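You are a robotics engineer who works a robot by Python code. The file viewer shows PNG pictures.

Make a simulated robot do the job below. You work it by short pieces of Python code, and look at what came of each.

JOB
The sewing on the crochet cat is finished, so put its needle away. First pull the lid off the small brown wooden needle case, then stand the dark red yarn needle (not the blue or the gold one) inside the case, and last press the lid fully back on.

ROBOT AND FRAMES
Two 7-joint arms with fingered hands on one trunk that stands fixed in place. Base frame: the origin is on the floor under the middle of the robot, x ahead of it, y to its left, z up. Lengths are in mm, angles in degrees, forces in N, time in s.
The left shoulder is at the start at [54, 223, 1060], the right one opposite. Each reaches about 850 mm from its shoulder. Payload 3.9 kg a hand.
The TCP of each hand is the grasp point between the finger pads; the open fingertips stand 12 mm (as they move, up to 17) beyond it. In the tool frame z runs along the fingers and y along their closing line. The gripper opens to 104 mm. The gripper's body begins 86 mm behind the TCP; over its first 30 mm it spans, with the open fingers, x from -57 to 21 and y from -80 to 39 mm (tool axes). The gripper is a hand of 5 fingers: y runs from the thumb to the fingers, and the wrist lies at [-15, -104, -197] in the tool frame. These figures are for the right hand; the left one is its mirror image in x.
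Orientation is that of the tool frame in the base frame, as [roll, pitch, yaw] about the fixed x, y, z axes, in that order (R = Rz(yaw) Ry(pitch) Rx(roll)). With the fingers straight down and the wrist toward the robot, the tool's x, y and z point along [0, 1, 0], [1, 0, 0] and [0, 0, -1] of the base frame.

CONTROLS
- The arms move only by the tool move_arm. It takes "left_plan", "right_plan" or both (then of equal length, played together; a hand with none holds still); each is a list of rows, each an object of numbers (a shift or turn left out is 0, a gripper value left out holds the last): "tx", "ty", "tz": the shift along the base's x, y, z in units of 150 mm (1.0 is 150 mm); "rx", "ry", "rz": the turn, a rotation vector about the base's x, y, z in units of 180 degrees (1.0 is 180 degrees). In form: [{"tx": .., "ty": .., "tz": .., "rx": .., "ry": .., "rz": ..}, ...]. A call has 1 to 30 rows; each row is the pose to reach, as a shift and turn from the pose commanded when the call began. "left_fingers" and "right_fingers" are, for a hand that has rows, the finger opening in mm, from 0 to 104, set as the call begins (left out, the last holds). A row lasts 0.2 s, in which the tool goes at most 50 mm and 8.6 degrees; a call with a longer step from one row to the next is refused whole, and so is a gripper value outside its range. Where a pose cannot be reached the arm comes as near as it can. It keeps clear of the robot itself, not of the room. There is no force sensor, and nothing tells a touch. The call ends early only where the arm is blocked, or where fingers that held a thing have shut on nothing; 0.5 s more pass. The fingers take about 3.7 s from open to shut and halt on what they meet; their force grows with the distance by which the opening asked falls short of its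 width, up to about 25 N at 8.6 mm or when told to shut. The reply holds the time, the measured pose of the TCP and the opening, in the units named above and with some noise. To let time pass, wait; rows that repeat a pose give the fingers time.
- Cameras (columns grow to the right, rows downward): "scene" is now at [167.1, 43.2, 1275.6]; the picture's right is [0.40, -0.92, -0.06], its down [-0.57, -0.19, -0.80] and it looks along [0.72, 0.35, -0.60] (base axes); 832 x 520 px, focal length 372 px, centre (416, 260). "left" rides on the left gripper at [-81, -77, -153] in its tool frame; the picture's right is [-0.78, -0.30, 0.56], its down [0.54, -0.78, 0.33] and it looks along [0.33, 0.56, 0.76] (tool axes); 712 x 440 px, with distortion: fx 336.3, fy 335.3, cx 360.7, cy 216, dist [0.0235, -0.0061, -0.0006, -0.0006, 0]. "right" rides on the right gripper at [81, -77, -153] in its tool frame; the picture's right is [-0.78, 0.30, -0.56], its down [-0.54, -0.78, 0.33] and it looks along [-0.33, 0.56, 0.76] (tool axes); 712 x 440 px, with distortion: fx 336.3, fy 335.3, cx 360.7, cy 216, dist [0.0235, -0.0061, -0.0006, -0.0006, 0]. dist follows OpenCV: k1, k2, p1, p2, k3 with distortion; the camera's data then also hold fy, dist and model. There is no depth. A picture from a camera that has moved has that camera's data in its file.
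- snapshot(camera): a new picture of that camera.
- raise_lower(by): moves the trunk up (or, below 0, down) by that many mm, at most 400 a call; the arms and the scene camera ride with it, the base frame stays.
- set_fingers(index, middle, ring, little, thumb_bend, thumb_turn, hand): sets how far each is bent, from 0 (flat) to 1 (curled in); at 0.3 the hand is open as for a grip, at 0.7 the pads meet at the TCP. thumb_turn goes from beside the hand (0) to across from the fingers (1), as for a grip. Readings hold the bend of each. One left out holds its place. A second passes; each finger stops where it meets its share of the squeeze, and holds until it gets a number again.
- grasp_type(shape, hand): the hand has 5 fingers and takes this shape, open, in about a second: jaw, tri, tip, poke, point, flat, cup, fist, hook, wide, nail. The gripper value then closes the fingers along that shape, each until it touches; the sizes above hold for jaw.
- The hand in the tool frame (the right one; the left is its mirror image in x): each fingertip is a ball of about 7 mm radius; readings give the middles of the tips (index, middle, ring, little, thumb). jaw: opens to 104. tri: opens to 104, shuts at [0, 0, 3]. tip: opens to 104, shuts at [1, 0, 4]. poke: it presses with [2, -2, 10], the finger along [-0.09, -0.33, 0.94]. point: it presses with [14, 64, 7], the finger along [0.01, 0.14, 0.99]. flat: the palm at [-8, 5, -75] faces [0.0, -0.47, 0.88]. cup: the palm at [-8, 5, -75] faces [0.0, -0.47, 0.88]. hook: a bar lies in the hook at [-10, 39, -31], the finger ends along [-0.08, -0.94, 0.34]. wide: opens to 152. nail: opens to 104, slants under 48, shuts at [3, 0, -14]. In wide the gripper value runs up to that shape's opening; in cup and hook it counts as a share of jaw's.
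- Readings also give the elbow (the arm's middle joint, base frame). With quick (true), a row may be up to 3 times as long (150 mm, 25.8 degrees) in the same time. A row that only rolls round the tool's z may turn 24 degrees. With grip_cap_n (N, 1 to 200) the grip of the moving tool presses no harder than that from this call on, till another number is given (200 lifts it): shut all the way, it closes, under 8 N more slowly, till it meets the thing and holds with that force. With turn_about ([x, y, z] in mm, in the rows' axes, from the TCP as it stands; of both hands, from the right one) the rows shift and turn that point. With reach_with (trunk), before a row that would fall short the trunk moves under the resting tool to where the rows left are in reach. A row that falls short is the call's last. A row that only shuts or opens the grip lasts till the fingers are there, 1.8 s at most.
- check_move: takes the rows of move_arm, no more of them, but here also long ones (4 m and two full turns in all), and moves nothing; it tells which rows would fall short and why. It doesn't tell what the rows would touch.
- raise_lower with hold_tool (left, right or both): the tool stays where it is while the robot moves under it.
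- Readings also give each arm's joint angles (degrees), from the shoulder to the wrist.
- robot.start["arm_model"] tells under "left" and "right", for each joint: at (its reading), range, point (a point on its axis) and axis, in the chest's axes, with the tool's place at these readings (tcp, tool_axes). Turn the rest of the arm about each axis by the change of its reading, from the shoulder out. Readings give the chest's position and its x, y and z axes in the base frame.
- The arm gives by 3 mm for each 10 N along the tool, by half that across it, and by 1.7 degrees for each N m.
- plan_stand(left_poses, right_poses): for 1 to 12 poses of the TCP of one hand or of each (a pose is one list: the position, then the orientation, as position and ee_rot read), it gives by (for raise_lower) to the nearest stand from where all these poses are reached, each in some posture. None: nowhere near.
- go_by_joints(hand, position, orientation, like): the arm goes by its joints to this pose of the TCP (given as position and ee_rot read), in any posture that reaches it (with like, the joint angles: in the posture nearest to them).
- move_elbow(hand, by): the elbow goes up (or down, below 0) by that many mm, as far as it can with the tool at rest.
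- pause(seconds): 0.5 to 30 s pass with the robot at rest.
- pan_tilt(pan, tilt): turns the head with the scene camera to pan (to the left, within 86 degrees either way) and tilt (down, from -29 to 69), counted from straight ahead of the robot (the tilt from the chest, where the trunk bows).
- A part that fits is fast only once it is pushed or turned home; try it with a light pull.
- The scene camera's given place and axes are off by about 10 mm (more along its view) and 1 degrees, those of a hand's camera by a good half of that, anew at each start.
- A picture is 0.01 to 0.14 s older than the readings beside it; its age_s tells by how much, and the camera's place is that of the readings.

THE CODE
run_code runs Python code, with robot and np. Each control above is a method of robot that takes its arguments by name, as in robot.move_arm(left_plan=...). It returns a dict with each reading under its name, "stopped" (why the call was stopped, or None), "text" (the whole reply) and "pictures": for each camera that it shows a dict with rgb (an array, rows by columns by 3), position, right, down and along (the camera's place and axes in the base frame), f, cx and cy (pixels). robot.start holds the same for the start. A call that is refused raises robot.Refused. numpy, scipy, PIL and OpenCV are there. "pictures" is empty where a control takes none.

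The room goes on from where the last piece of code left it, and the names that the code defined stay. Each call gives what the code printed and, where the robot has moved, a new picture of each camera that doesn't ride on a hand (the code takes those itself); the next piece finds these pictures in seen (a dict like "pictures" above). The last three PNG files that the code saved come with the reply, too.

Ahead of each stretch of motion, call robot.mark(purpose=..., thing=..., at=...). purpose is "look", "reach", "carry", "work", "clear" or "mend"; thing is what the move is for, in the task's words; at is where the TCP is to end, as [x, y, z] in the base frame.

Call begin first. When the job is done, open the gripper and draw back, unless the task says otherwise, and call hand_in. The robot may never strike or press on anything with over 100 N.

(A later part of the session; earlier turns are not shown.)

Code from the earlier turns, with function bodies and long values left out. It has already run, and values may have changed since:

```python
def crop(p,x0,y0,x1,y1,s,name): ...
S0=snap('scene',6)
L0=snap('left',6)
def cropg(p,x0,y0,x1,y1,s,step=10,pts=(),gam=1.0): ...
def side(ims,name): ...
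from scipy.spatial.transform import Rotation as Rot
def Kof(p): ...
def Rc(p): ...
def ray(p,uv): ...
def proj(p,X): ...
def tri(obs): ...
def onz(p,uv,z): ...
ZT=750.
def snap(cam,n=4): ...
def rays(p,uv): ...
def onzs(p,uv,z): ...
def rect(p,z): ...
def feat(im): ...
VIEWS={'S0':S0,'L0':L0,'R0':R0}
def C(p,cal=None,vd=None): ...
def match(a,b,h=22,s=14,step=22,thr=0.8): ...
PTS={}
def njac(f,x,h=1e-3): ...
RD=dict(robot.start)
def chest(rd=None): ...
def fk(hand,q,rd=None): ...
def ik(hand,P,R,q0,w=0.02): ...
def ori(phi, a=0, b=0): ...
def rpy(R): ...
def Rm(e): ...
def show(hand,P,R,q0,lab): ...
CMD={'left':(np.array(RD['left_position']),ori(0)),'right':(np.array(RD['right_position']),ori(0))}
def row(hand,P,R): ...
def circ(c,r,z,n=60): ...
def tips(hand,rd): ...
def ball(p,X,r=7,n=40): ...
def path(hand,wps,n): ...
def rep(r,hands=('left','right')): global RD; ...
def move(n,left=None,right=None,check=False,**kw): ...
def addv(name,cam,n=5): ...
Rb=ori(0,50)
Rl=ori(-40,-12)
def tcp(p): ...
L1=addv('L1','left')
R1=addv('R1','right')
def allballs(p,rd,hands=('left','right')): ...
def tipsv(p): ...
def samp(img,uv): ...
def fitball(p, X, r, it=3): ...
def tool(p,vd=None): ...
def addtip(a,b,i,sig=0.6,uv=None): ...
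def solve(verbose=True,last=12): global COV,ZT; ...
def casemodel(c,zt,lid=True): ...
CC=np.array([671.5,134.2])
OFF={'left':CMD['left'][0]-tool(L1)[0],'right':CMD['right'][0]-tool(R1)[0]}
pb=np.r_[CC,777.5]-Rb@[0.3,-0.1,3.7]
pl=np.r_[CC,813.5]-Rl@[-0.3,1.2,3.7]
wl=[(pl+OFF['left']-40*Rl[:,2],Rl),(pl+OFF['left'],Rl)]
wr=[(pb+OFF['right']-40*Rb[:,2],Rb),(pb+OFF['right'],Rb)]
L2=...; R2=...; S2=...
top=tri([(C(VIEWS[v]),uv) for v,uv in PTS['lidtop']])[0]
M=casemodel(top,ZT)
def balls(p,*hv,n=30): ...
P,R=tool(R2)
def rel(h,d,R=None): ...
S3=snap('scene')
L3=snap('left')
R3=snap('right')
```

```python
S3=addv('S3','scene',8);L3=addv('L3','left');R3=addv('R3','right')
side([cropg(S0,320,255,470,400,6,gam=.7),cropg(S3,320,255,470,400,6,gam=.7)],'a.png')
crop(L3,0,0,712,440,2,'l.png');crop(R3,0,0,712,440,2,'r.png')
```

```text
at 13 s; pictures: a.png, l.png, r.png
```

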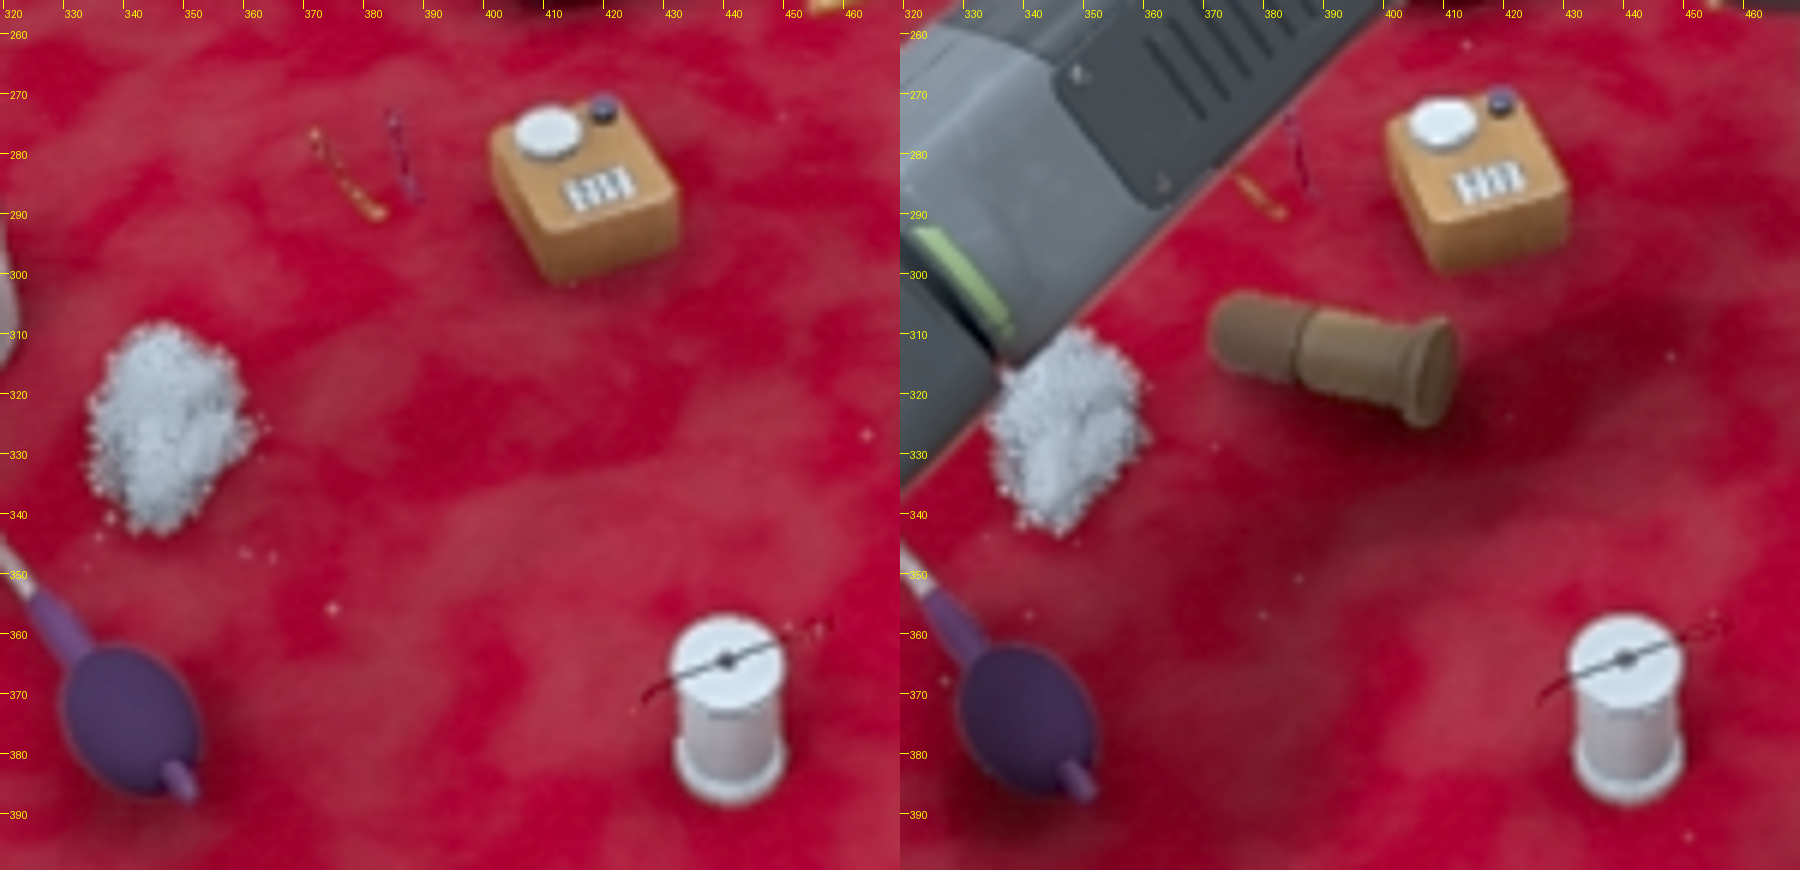

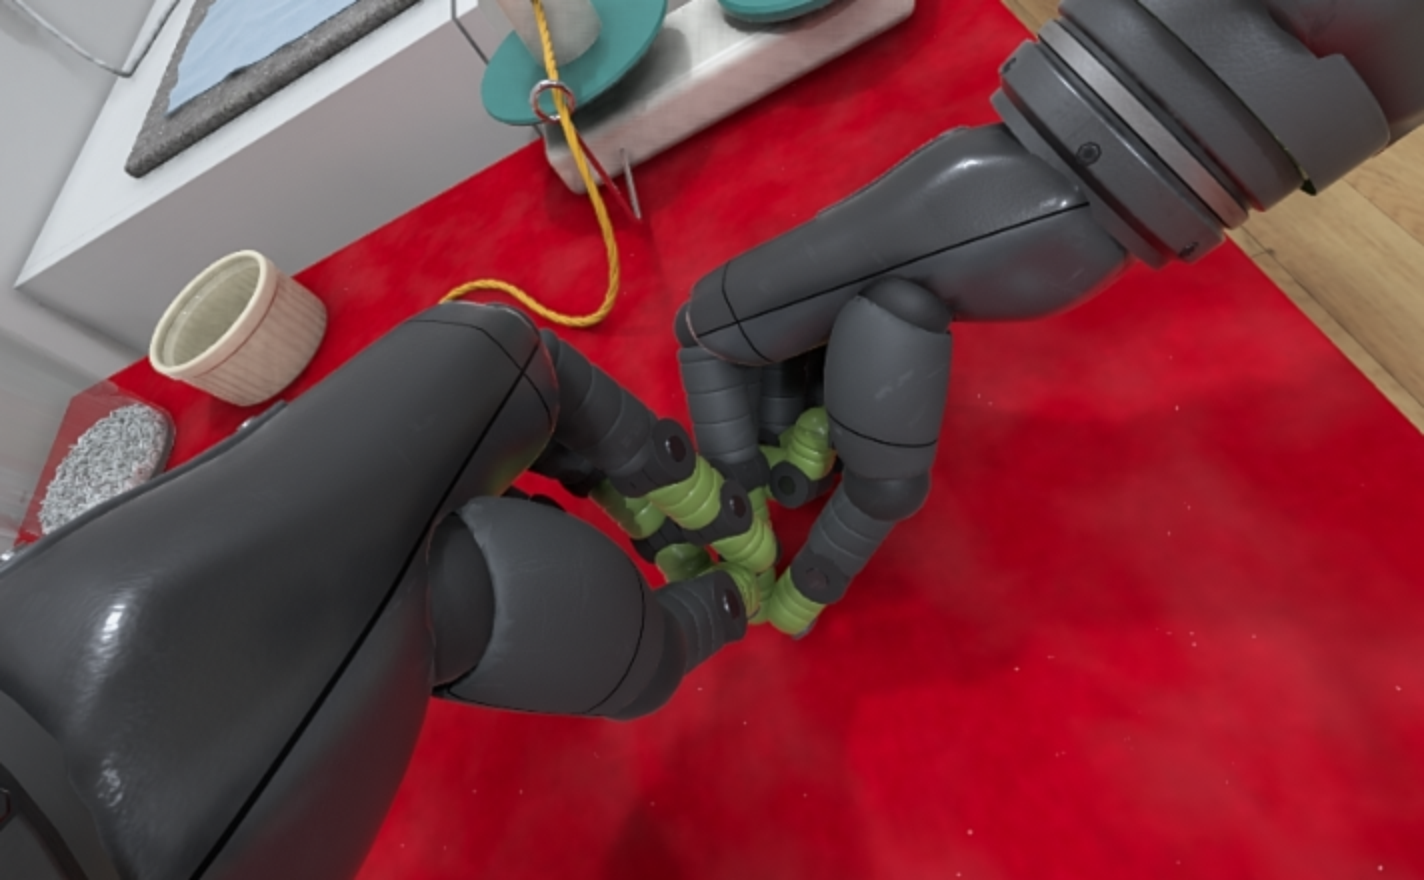

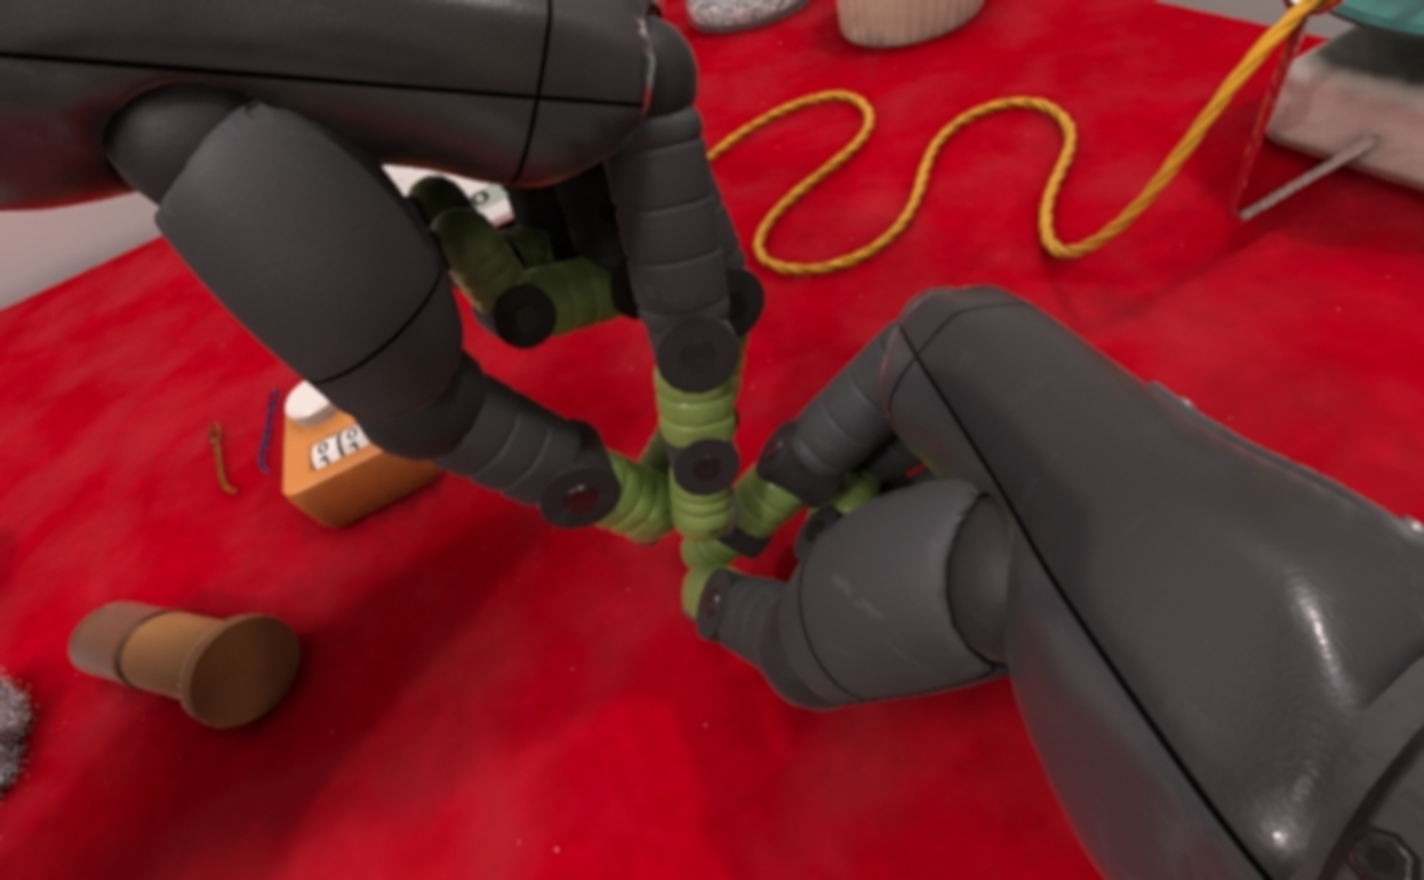

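```python
for a,b in (('S0','S3'),('L0','L3'),('L0','R3'),('S3','R3'),('R0','L3')): match(a,b,h=16,step=20 if b!='S3' else 50,s=8)
solve(last=1)
foot,e=tri([(C(S3),(408.5,316.5)),(C(R3),(122.3,335.5))]);print('foot',foot,e)
def cyl(foot,ax,spec,n=50):
    ax=ax/np.linalg.norm(ax);a=np.cross(ax,[1,0.01,0.02]);a/=np.linalg.norm(a);b=np.cross(ax,a);t=np.linspace(0,2*np.pi,n,endpoint=False)
    return np.vstack([foot+ax*h+r*(np.outer(np.cos(t),a)+np.outer(np.sin(t),b)) for h,r in spec])
SPEC=[(0,16),(8,12.3),(42.5,12.3),(73,12),(78,8.8)]
t1=onz(C(S3),(375.3,309),ZT+12.4);t2=onz(C(R3),(52,319),ZT+12.4);print(t1,t2)
ax=(t1+t2)/2-foot;print(np.linalg.norm(ax));ax/=np.linalg.norm(ax);print(ax,np.degrees(np.arctan2(ax[1],ax[0])))
M=cyl(foot,ax,SPEC)
side([cropg(S3,360,290,425,340,13,pts=proj(C(S3),M),gam=.7),cropg(R3,20,285,170,380,6,pts=proj(C(R3),M),gam=.7)],'a.png')
print('fluff',tri([(C(S0),(347,325)),(C(L0),(394,246))]),[onz(C(L0),u,ZT+12) for u in ((372,240),(390,228),(409,236),(416,256),(398,264))])
print('counter',[onz(C(S3),u,ZT) for u in ((409.5,299.5),(430.5,294))],[onz(C(S0),u,ZT) for u in ((411.5,301.5),(432.5,295))])
print('gold',onz(C(S3),(382.5,290),ZT),onz(C(S3),(388.5,287.5),ZT))
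print('ramekin',[onz(C(S0),u,ZT) for u in ((298,327),(320,313))])
```

```text
S0 S3 41 shift [-0.43  0.01] [0.34 0.38]
L0 L3 35 shift [-0.18  0.36] [0.37 0.34]
L0 R3 33 shift [-1.77  0.12] [0.37 0.49]
S3 R3 27 shift [-0.89  0.51] [0.56 0.33]
R0 L3 39 shift [-0.61  1.45] [0.83 0.72]
scene [ 5.57 -1.91  3.38  0.3   0.15 -0.07] sd [1.09 0.66 1.4  0.05 0.1  0.08]
left [-0.65 -0.46  6.02  0.68  0.32  0.3 ] sd [0.4  0.41 0.56 0.09 0.1  0.11]
right [ 0.07  0.17  5.19 -0.34  0.39  0.95] sd [0.4  0.38 0.63 0.08 0.1  0.11]
ZT 749.56 0.72
L0 tool [ 396.05  314.56 1042.2 ] minus nominal [ 1.86  0.3  -1.63] [ 0.18 -0.08 -0.05]
R0 tool [ 578.67 -133.07 1067.  ] minus nominal [-1.86  0.33  0.13] [-0.27 -0.05  0.06]
L1 tool [676.03 149.16 918.23] minus nominal [-0.62  0.67  1.12] [-0.07  0.04 -0.  ]
R1 tool [661.17  60.95 850.81] minus nominal [-0.64 -0.92 -0.83] [ 0.08  0.01 -0.07]
L2 tool [669.26 135.83 815.39] minus nominal [ 0.04 -0.48  0.71] [-0.01  0.14  0.06]
R2 tool [672.23 130.64 779.3 ] minus nominal [-0.34 -0.56 -0.9 ] [-0.01  0.1   0.06]
L3 tool [670.95 135.34 816.26] minus nominal [ 0.   -0.26  0.88] [0.1  0.   0.08]
R3 tool [672.35 131.05 780.51] minus nominal [ 0.96 -0.34 -0.09] [0.06 0.08 0.09]
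{'S0L0': 0.17, 'S0R0': 0.13, 'L0R0': 0.08, 'S0S1': 0.17, 'S0L1': 0.22, 'S0R1': 0.22, 'L0L1': 0.2, 'L0R1': 0.23, 'R0L1': 0.18, 'R0R1': 0.17, 'S0S2': 0.31, 'S2L2': 0.28, 'S2R2': 0.44, 'L0L2': 0.32, 'L0R2': 0.38, 'R0L2': 0.29, 'R0R2': 0.27, 'S0S3': 0.31, 'L0L3': 0.26, 'L0R3': 0.39, 'S3R3': 0.26, 'R0L3': 0.23}
lidtop (array([671.6 , 134.05, 827.42]), [0.5, 0.3, 0.3, 0.2, 0.2, 0.3, 0.2, 0.3])
spool (array([516.32, 177.6 , 792.75]), [0.2, 0.2])
[('R2', 'L2', 1.2)]
foot [616.58 279.51 766.67] [0.5, 0.5]
[617.51 352.61 761.96] [614.6  355.73 761.96]
74.81219600944648
[-0.01  1.   -0.06] 90.40380495737679
fluff (array([560.5 , 384.93, 761.65]), [0.8, 0.8]) [array([590.18, 415.15, 761.56]), array([590.41, 379.42, 761.56]), array([560.47, 357.41, 761.56]), array([526.92, 360.9 , 761.56]), array([530.9 , 390.87, 761.56])]
counter [array([677.28, 306.22, 749.56]), array([707.51, 271.51, 749.56])] [array([674.06, 301.13, 749.56]), array([707.12, 267.61, 749.56])]
gold [684.88 373.26 749.56] [696.52 364.69 749.56]
ramekin [array([532.19, 481.58, 749.56]), array([579.81, 463.07, 749.56])]
at 13 s; pictures: a.png
```

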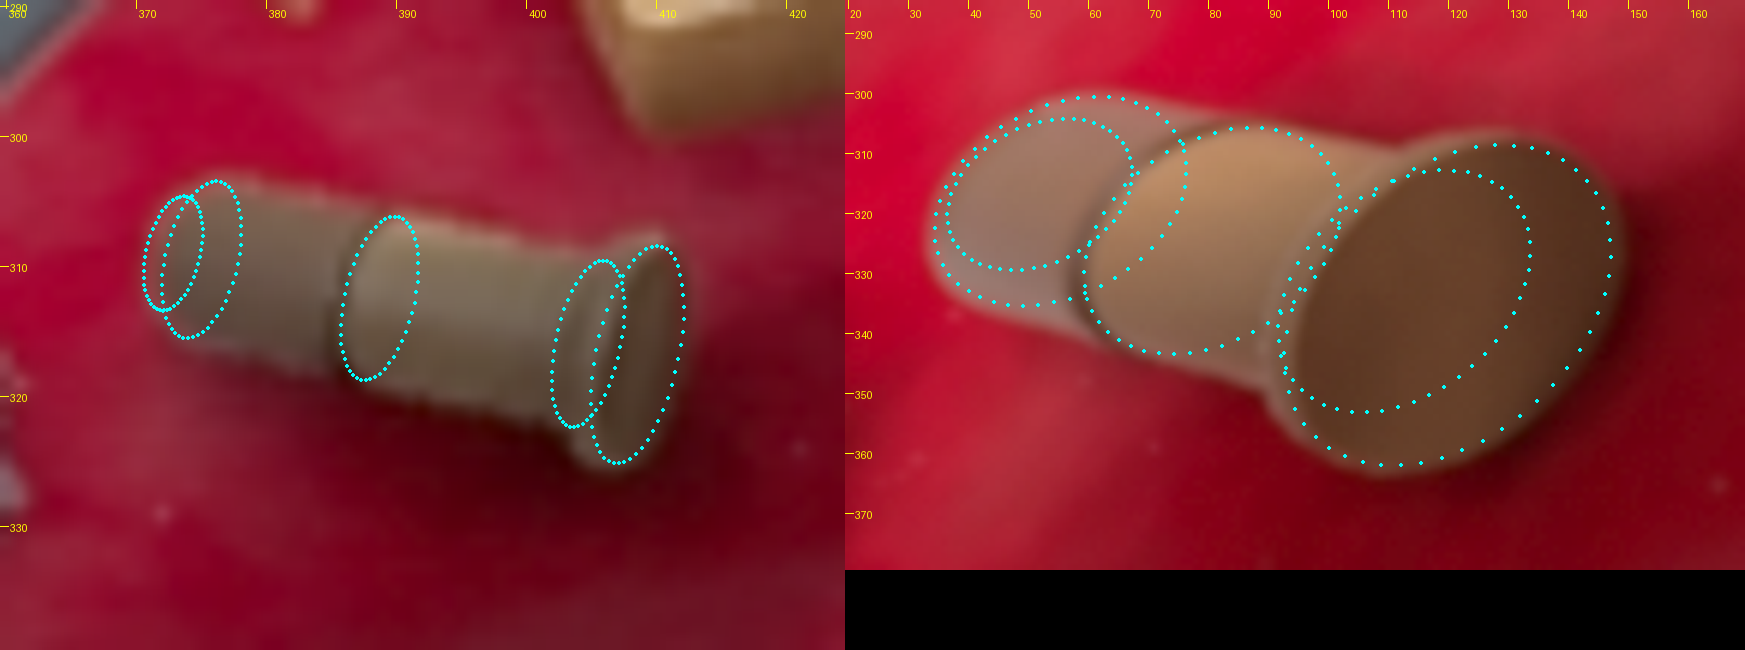

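```python
CMD['left']=(tool(L3)[0],CMD['left'][1]);CMD['right']=(tool(R3)[0],CMD['right'][1])
foot=np.array([616.5,279.7,766.5]);ax=np.array([-0.005,0.998,-0.06])
Rp=ori(0.3,-45);GL=np.array([0.2,1.0,3.3])
pp=foot+60*ax+[0,0,1.2]-Rp@GL
wl=[([668,170,862],ori(-32,-18)),([630,310,850],ori(-8,-39)),(pp+[0,8,36],Rp)]
wr=[([674,90,816],Rb),([680,-10,885],Rb)]
robot.mark(purpose='mend',thing='needle case',at=[float(v) for v in pp])
print(robot.check_move(left_plan=[row('left',*s) for s in wl+[(pp,Rp),(pp+[0,0,90],Rp),([671,134,870],ori(-50,48.5)),([671,134,812],ori(-50,48.5))]],right_plan=[row('right',*s) for s in wr+[wr[-1]]*5])['text'])
if move(14,left=wl,right=wr,check=True):
    r=move(14,left=wl,right=wr,left_fingers=37,right_fingers=40,grip_cap_n=5)
    S4=addv('S4','scene');L4=addv('L4','left');R4=addv('R4','right')
    crop(L4,0,0,712,440,2,'l.png');cropg(R4,0,180,260,380,6,20,gam=.7).save('r.png');cropg(S4,300,220,460,360,8,20,gam=.7).save('a.png')
```

```text
every row is in reach
left fingertips at the last pose, as now bent (base frame): [[670.0, 130.0, 802.0], [679.0, 139.0, 816.0], [643.0, 120.0, 871.0], [645.0, 122.0, 884.0], [668.0, 139.0, 810.0]]
right fingertips at the last pose, as now bent (base frame): [[682.0, -4.0, 885.0], [676.0, -56.0, 913.0], [674.0, -73.0, 905.0], [673.0, -84.0, 899.0], [671.0, -9.0, 883.0]]
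every row is in reach
left fingertips at the last pose, as now bent (base frame): [[617.0, 340.0, 806.0], [616.0, 354.0, 792.0], [607.0, 411.0, 828.0], [607.0, 423.0, 825.0], [609.0, 348.0, 801.0]]
right fingertips at the last pose, as now bent (base frame): [[682.0, -4.0, 885.0], [676.0, -56.0, 913.0], [674.0, -73.0, 905.0], [673.0, -84.0, 899.0], [671.0, -9.0, 883.0]]
t 16.5 stopped None chest [19.0, 1.6, 1063.3]
left [613.7, 350.6, 801.1] cmd [615.19 349.77 802.57] rot err [-0.    0.14 -0.04] w 36.4 tri
   tips [[-8.7, 25.4, 3.9], [9.5, 25.7, 3.8], [24.9, -7.4, -55.1], [37.5, -8.3, -62.2], [0.5, -26.7, 2.6]] bend [0.56, 0.56, 0.95, 0.96, 0.56, 1.0] q [47.1, 47.2, -17.7, 67.9, 91.5, -63.8, 4.5]
right [679.8, -9.5, 884.4] cmd [680. -10. 885.] rot err [ 0.1   0.06 -0.02] w 41.0 tip
   tips [[-0.4, 26.6, 4.4], [-8.5, -4.0, -47.3], [-24.6, -7.1, -56.2], [-36.2, -7.9, -62.0], [0.2, -29.0, 3.2]] bend [0.54, 0.93, 0.95, 0.96, 0.53, 1.0] q [72.3, 24.0, -53.5, 74.8, -112.8, 46.5, -125.8]
at 17 s; pictures: scene, l.png, r.png, a.png
```

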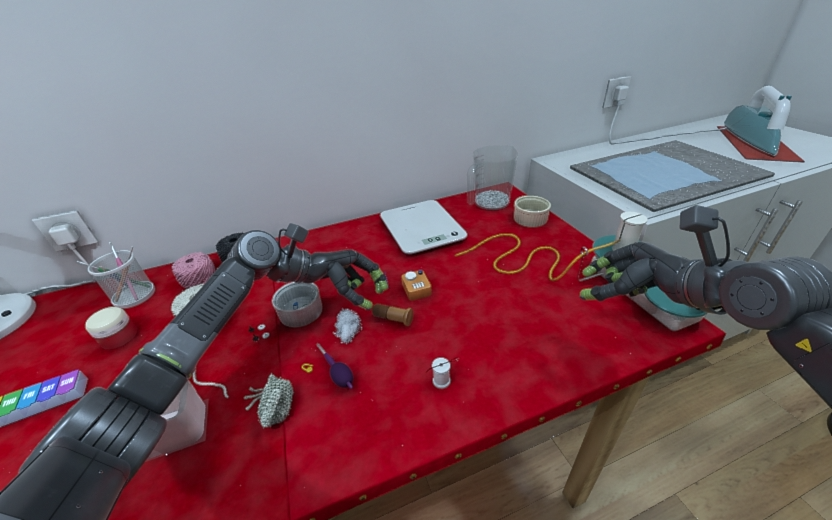

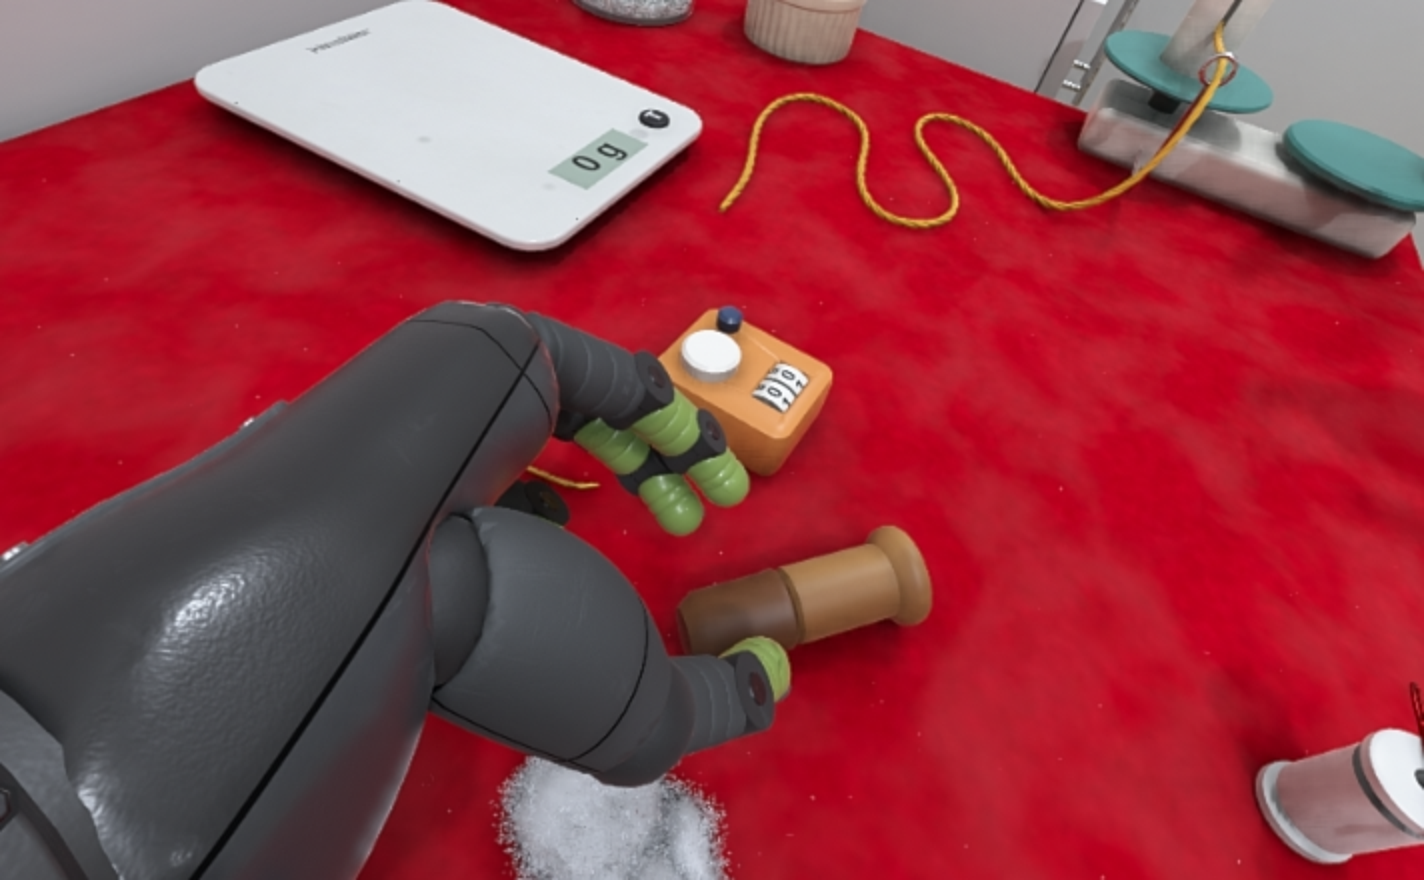

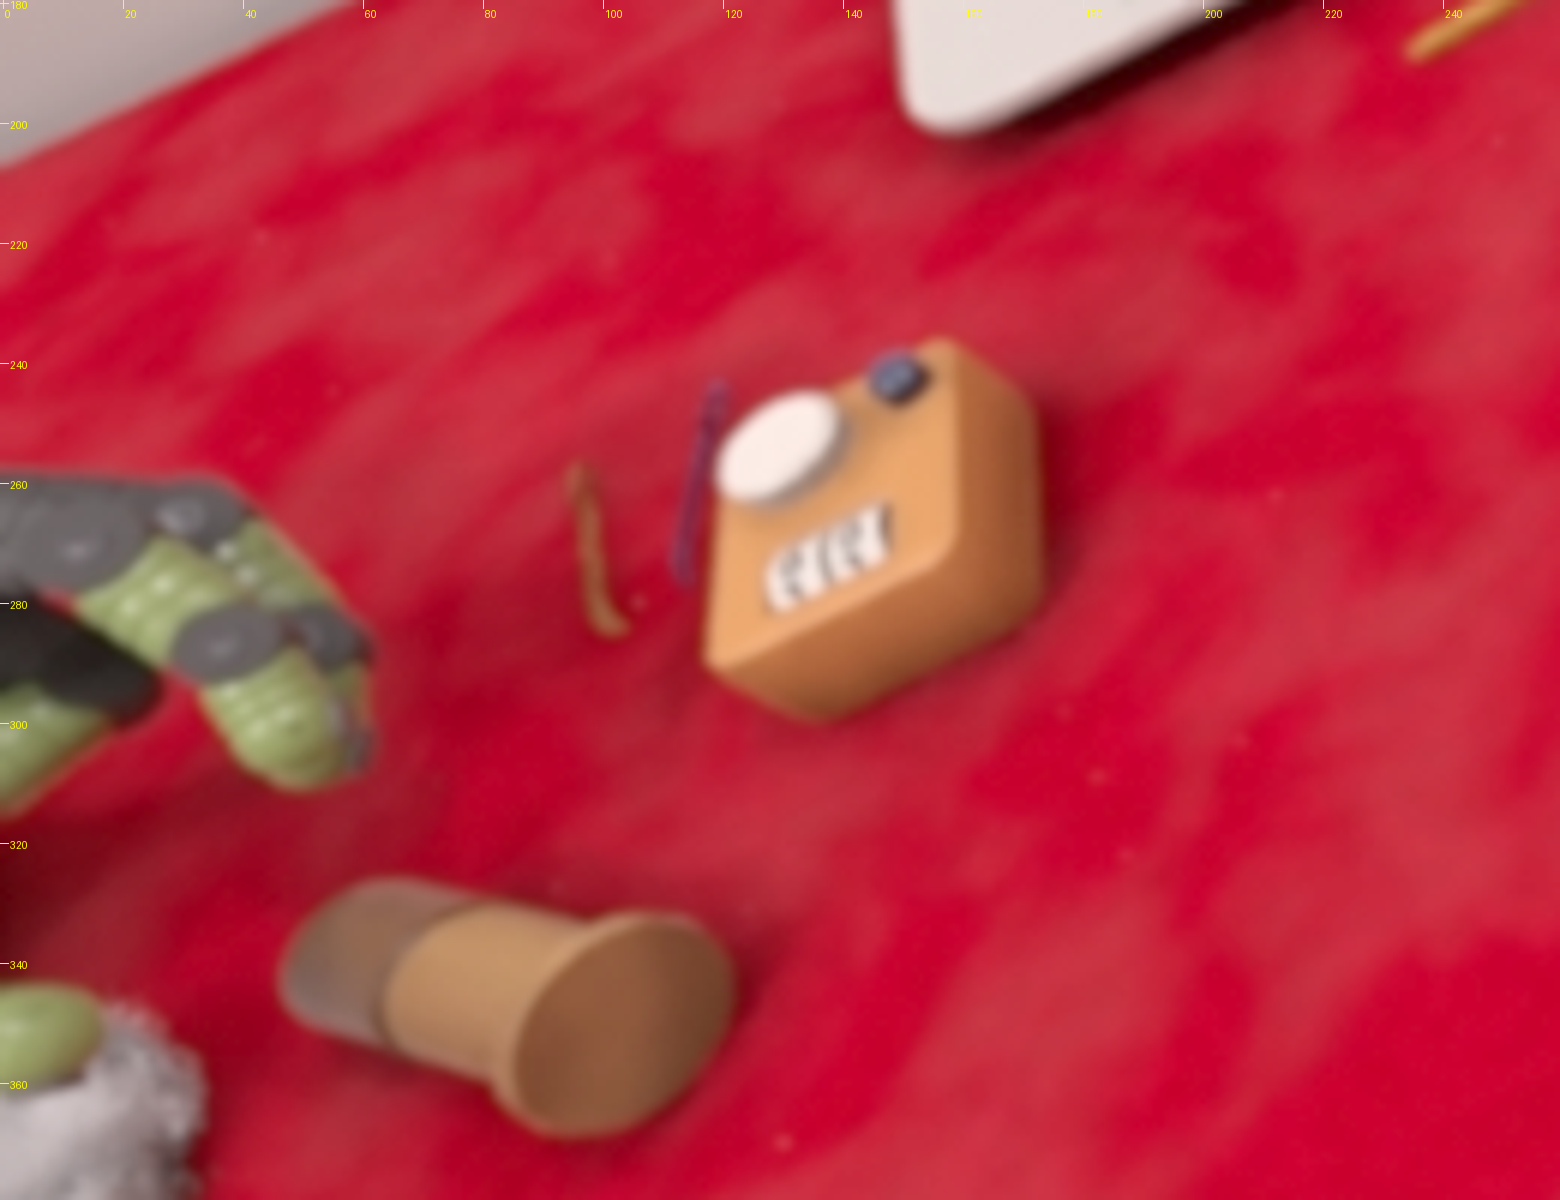

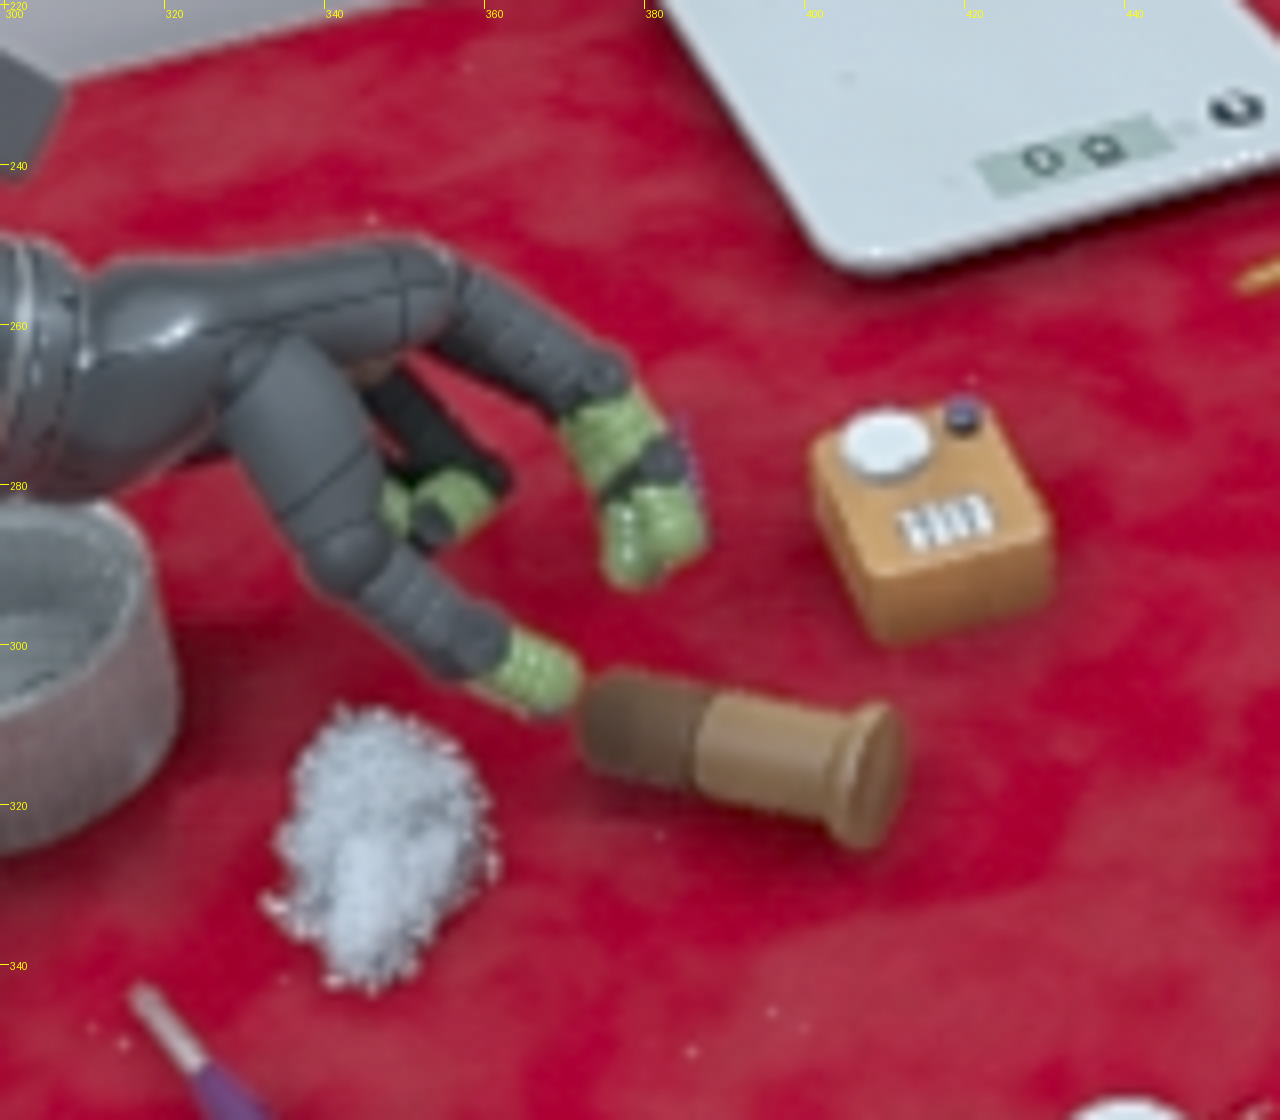

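```python
for a,b in (('S0','S4'),('L0','L4'),('S4','L4'),('L0','R4'),('L4','R4')): match(a,b,h=18,step=24 if b!='S4' else 50,s=8)
for i in (0,1,4): addtip('L4','L4',i)
solve(last=3)
SPEC=[(0,16.5),(8,12.4),(43,12.4),(73,12.3),(78,8.8)]
M=cyl(foot,ax,SPEC)
side([cropg(L4,310,215,480,355,7,pts=np.vstack([proj(C(L4),M),balls(L4,L4)]),gam=.8),cropg(R4,0,270,130,380,5,pts=np.vstack([proj(C(R4),M),balls(R4,L4)]),gam=.7)],'a.png')
```

```text
S0 S4 63 shift [-0.34 -0.02] [0.35 0.24]
L0 L4 107 shift [-0.79 -0.76] [0.75 0.7 ]
S4 L4 155 shift [-0.2  -0.94] [0.79 1.18]
L0 R4 76 shift [1.48 1.99] [0.27 0.41]
L4 R4 100 shift [2.08 2.42] [0.55 0.6 ]
no tip L4 L4 4
scene [ 7.17 -2.26  3.26  0.26 -0.03 -0.18] sd [0.93 0.58 1.29 0.04 0.08 0.06]
left [-0.66 -0.76  6.26  0.55  0.27  0.15] sd [0.35 0.33 0.53 0.07 0.08 0.1 ]
right [ 0.36  0.21  5.39 -0.34  0.26  0.81] sd [0.37 0.36 0.6  0.07 0.08 0.1 ]
ZT 749.88 0.64
L0 tool [ 395.63  313.83 1042.49] minus nominal [ 1.44 -0.44 -1.34] [ 0.18 -0.06 -0.04]
R0 tool [ 579.78 -133.   1067.18] minus nominal [-0.76  0.4   0.32] [-0.17 -0.03  0.03]
L1 tool [675.88 149.36 918.45] minus nominal [-0.78  0.87  1.34] [-0.04  0.03 -0.02]
R1 tool [661.35  61.28 851.02] minus nominal [-0.46 -0.59 -0.62] [ 0.02  0.01 -0.08]
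L2 tool [669.1  136.02 815.7 ] minus nominal [-0.12 -0.28  1.02] [0.03 0.12 0.05]
R2 tool [672.1  130.91 779.64] minus nominal [-0.47 -0.28 -0.55] [-0.06  0.1   0.05]
L3 tool [670.79 135.54 816.59] minus nominal [-0.16 -0.05  1.22] [ 0.13 -0.01  0.07]
R3 tool [672.23 131.37 780.8 ] minus nominal [ 0.84 -0.02  0.2 ] [0.01 0.07 0.08]
L4 tool [614.95 350.83 802.24] minus nominal [ 1.54 -0.51 -0.66] [-0.03  0.04  0.01]
R4 tool [679.69  -8.64 885.38] minus nominal [-1.1  -0.52 -0.66] [-0.    0.06  0.02]
{'S0L0': 0.17, 'S0R0': 0.13, 'L0R0': 0.08, 'S0S1': 0.17, 'S0L1': 0.22, 'S0R1': 0.21, 'L0L1': 0.2, 'L0R1': 0.23, 'R0L1': 0.18, 'R0R1': 0.18, 'S0S2': 0.3, 'S2L2': 0.28, 'S2R2': 0.43, 'L0L2': 0.32, 'L0R2': 0.38, 'R0L2': 0.29, 'R0R2': 0.27, 'S0S3': 0.31, 'L0L3': 0.26, 'L0R3': 0.39, 'S3R3': 0.25, 'R0L3': 0.22, 'S0S4': 0.19, 'L0L4': 0.15, 'S4L4': 0.17, 'L0R4': 0.18, 'L4R4': 0.18}
lidtop (array([671.49, 134.38, 827.68]), [0.5, 0.3, 0.3, 0.2, 0.2, 0.3, 0.2, 0.3])
spool (array([516.2 , 177.38, 793.  ]), [0.2, 0.2])
[('R2', 'L2', 1.2), ('L4', 'L4', 0.4), ('L4', 'L4', 1.2)]
at 17 s; pictures: a.png
```

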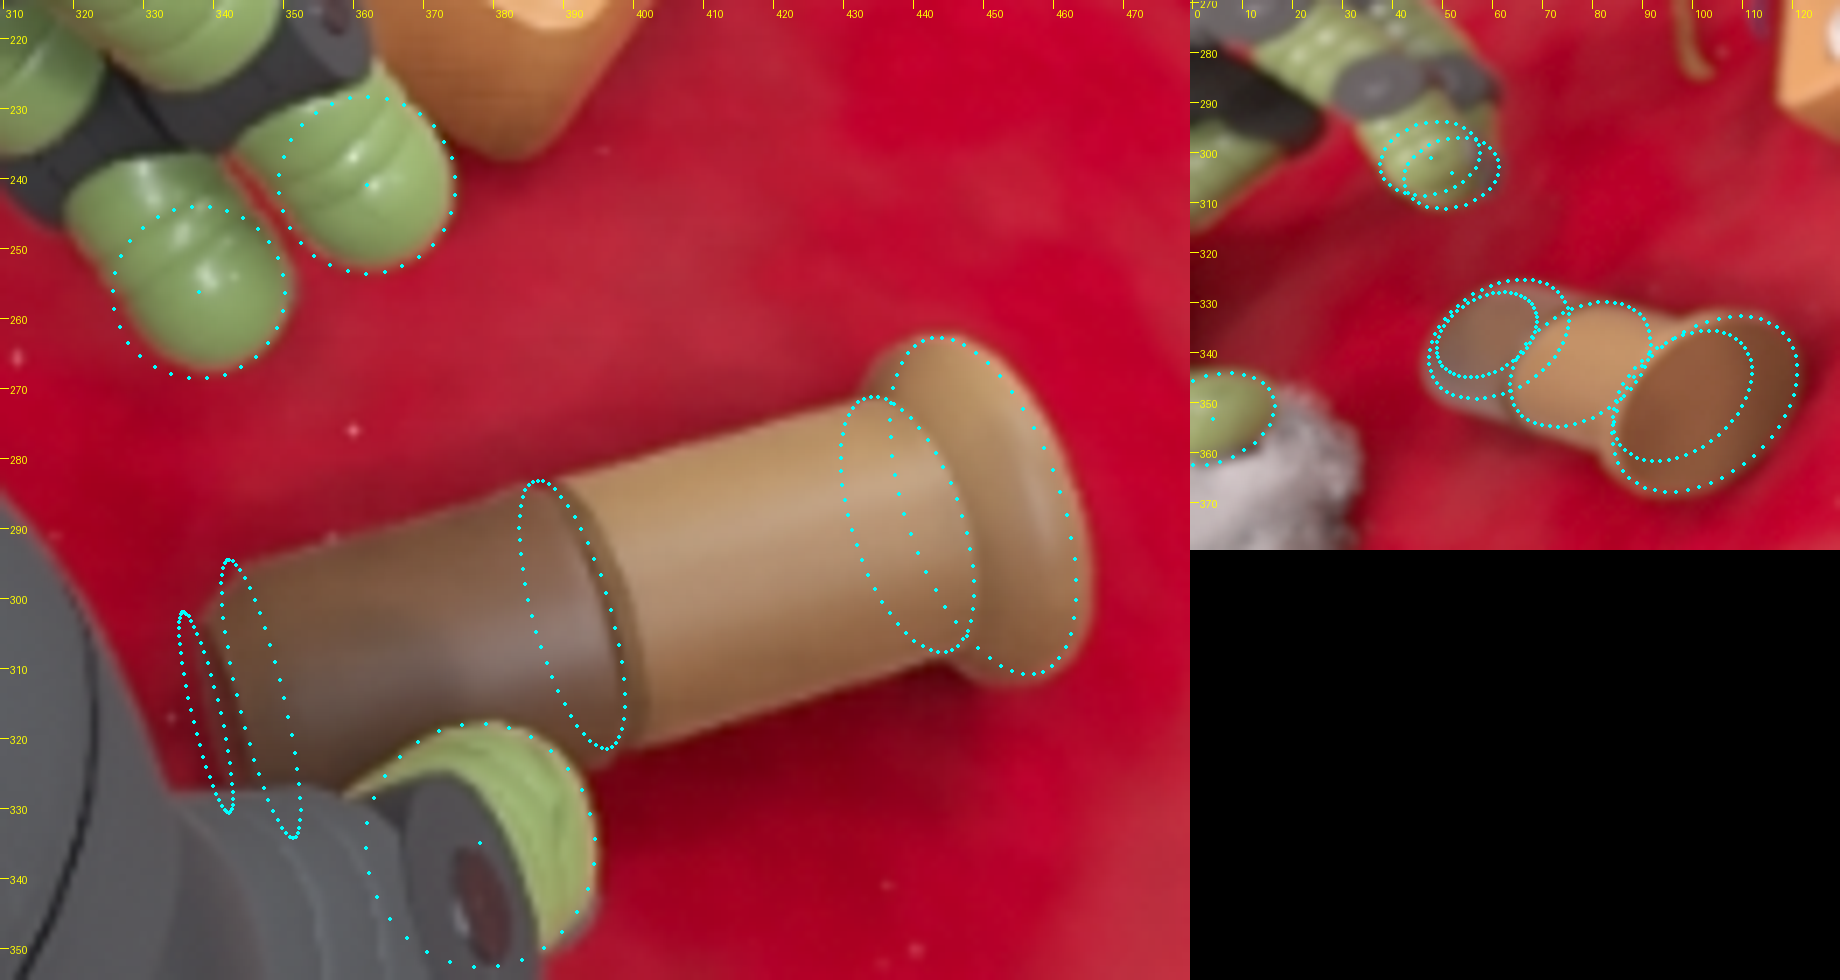

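```python
foot=np.array([616.5,278.4,766.7]);pp=foot+59*ax+[0,0,1.0]-Rp@GL
CMD['left']=(tool(L4)[0],CMD['left'][1]);CMD['right']=(tool(R4)[0],CMD['right'][1])
r=move(6,left=[(pp,Rp)])
if not r['stopped']:
    r=move(1,left=[(pp,Rp)],left_fingers=0,grip_cap_n=5)
S5=snap('scene');L5=snap('left');R5=snap('right');L5['rd']=R5['rd']=dict(RD);L5['name']='L4';R5['name']='R4'
M=cyl(foot,ax,SPEC);print(tool(L5)[0])
side([cropg(L5,310,200,480,350,7,pts=np.vstack([proj(C(L5),M),balls(L5,L5)]),gam=.8),cropg(R5,0,280,130,390,5,pts=np.vstack([proj(C(R5),M),balls(R5,L5)]),gam=.7)],'a.png')
cropg(S5,320,260,440,360,9,20,gam=.7).save('b.png')
```

```text
t 18.2 stopped None chest [18.7, 1.5, 1063.4]
left [613.6, 340.2, 767.0] cmd [615.19 339.47 766.63] rot err [-0.    0.07 -0.07] w 36.3 tri
   tips [[-8.7, 25.4, 3.9], [7.9, 24.9, 5.2], [24.9, -7.4, -55.1], [37.5, -8.3, -62.2], [0.5, -26.7, 2.6]] bend [0.56, 0.56, 0.95, 0.96, 0.56, 1.0] q [44.2, 44.8, -17.7, 67.0, 90.9, -60.7, 2.0]
t 19.7 stopped None chest [18.7, 1.3, 1063.3]
left [614.2, 338.7, 767.6] cmd [615.19 339.47 766.63] rot err [-0.    0.14 -0.14] w 21.7 tri
   tips [[-9.5, 17.6, 4.0], [9.5, 17.4, 3.3], [24.0, -6.9, -60.1], [35.8, -7.3, -64.4], [0.2, -17.8, 2.5]] bend [0.62, 0.62, 0.98, 0.99, 0.62, 1.0] q [44.2, 44.8, -17.7, 67.0, 90.9, -60.7, 2.0]
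[615.2  336.96 765.38]
at 20 s; pictures: scene, a.png, b.png
```

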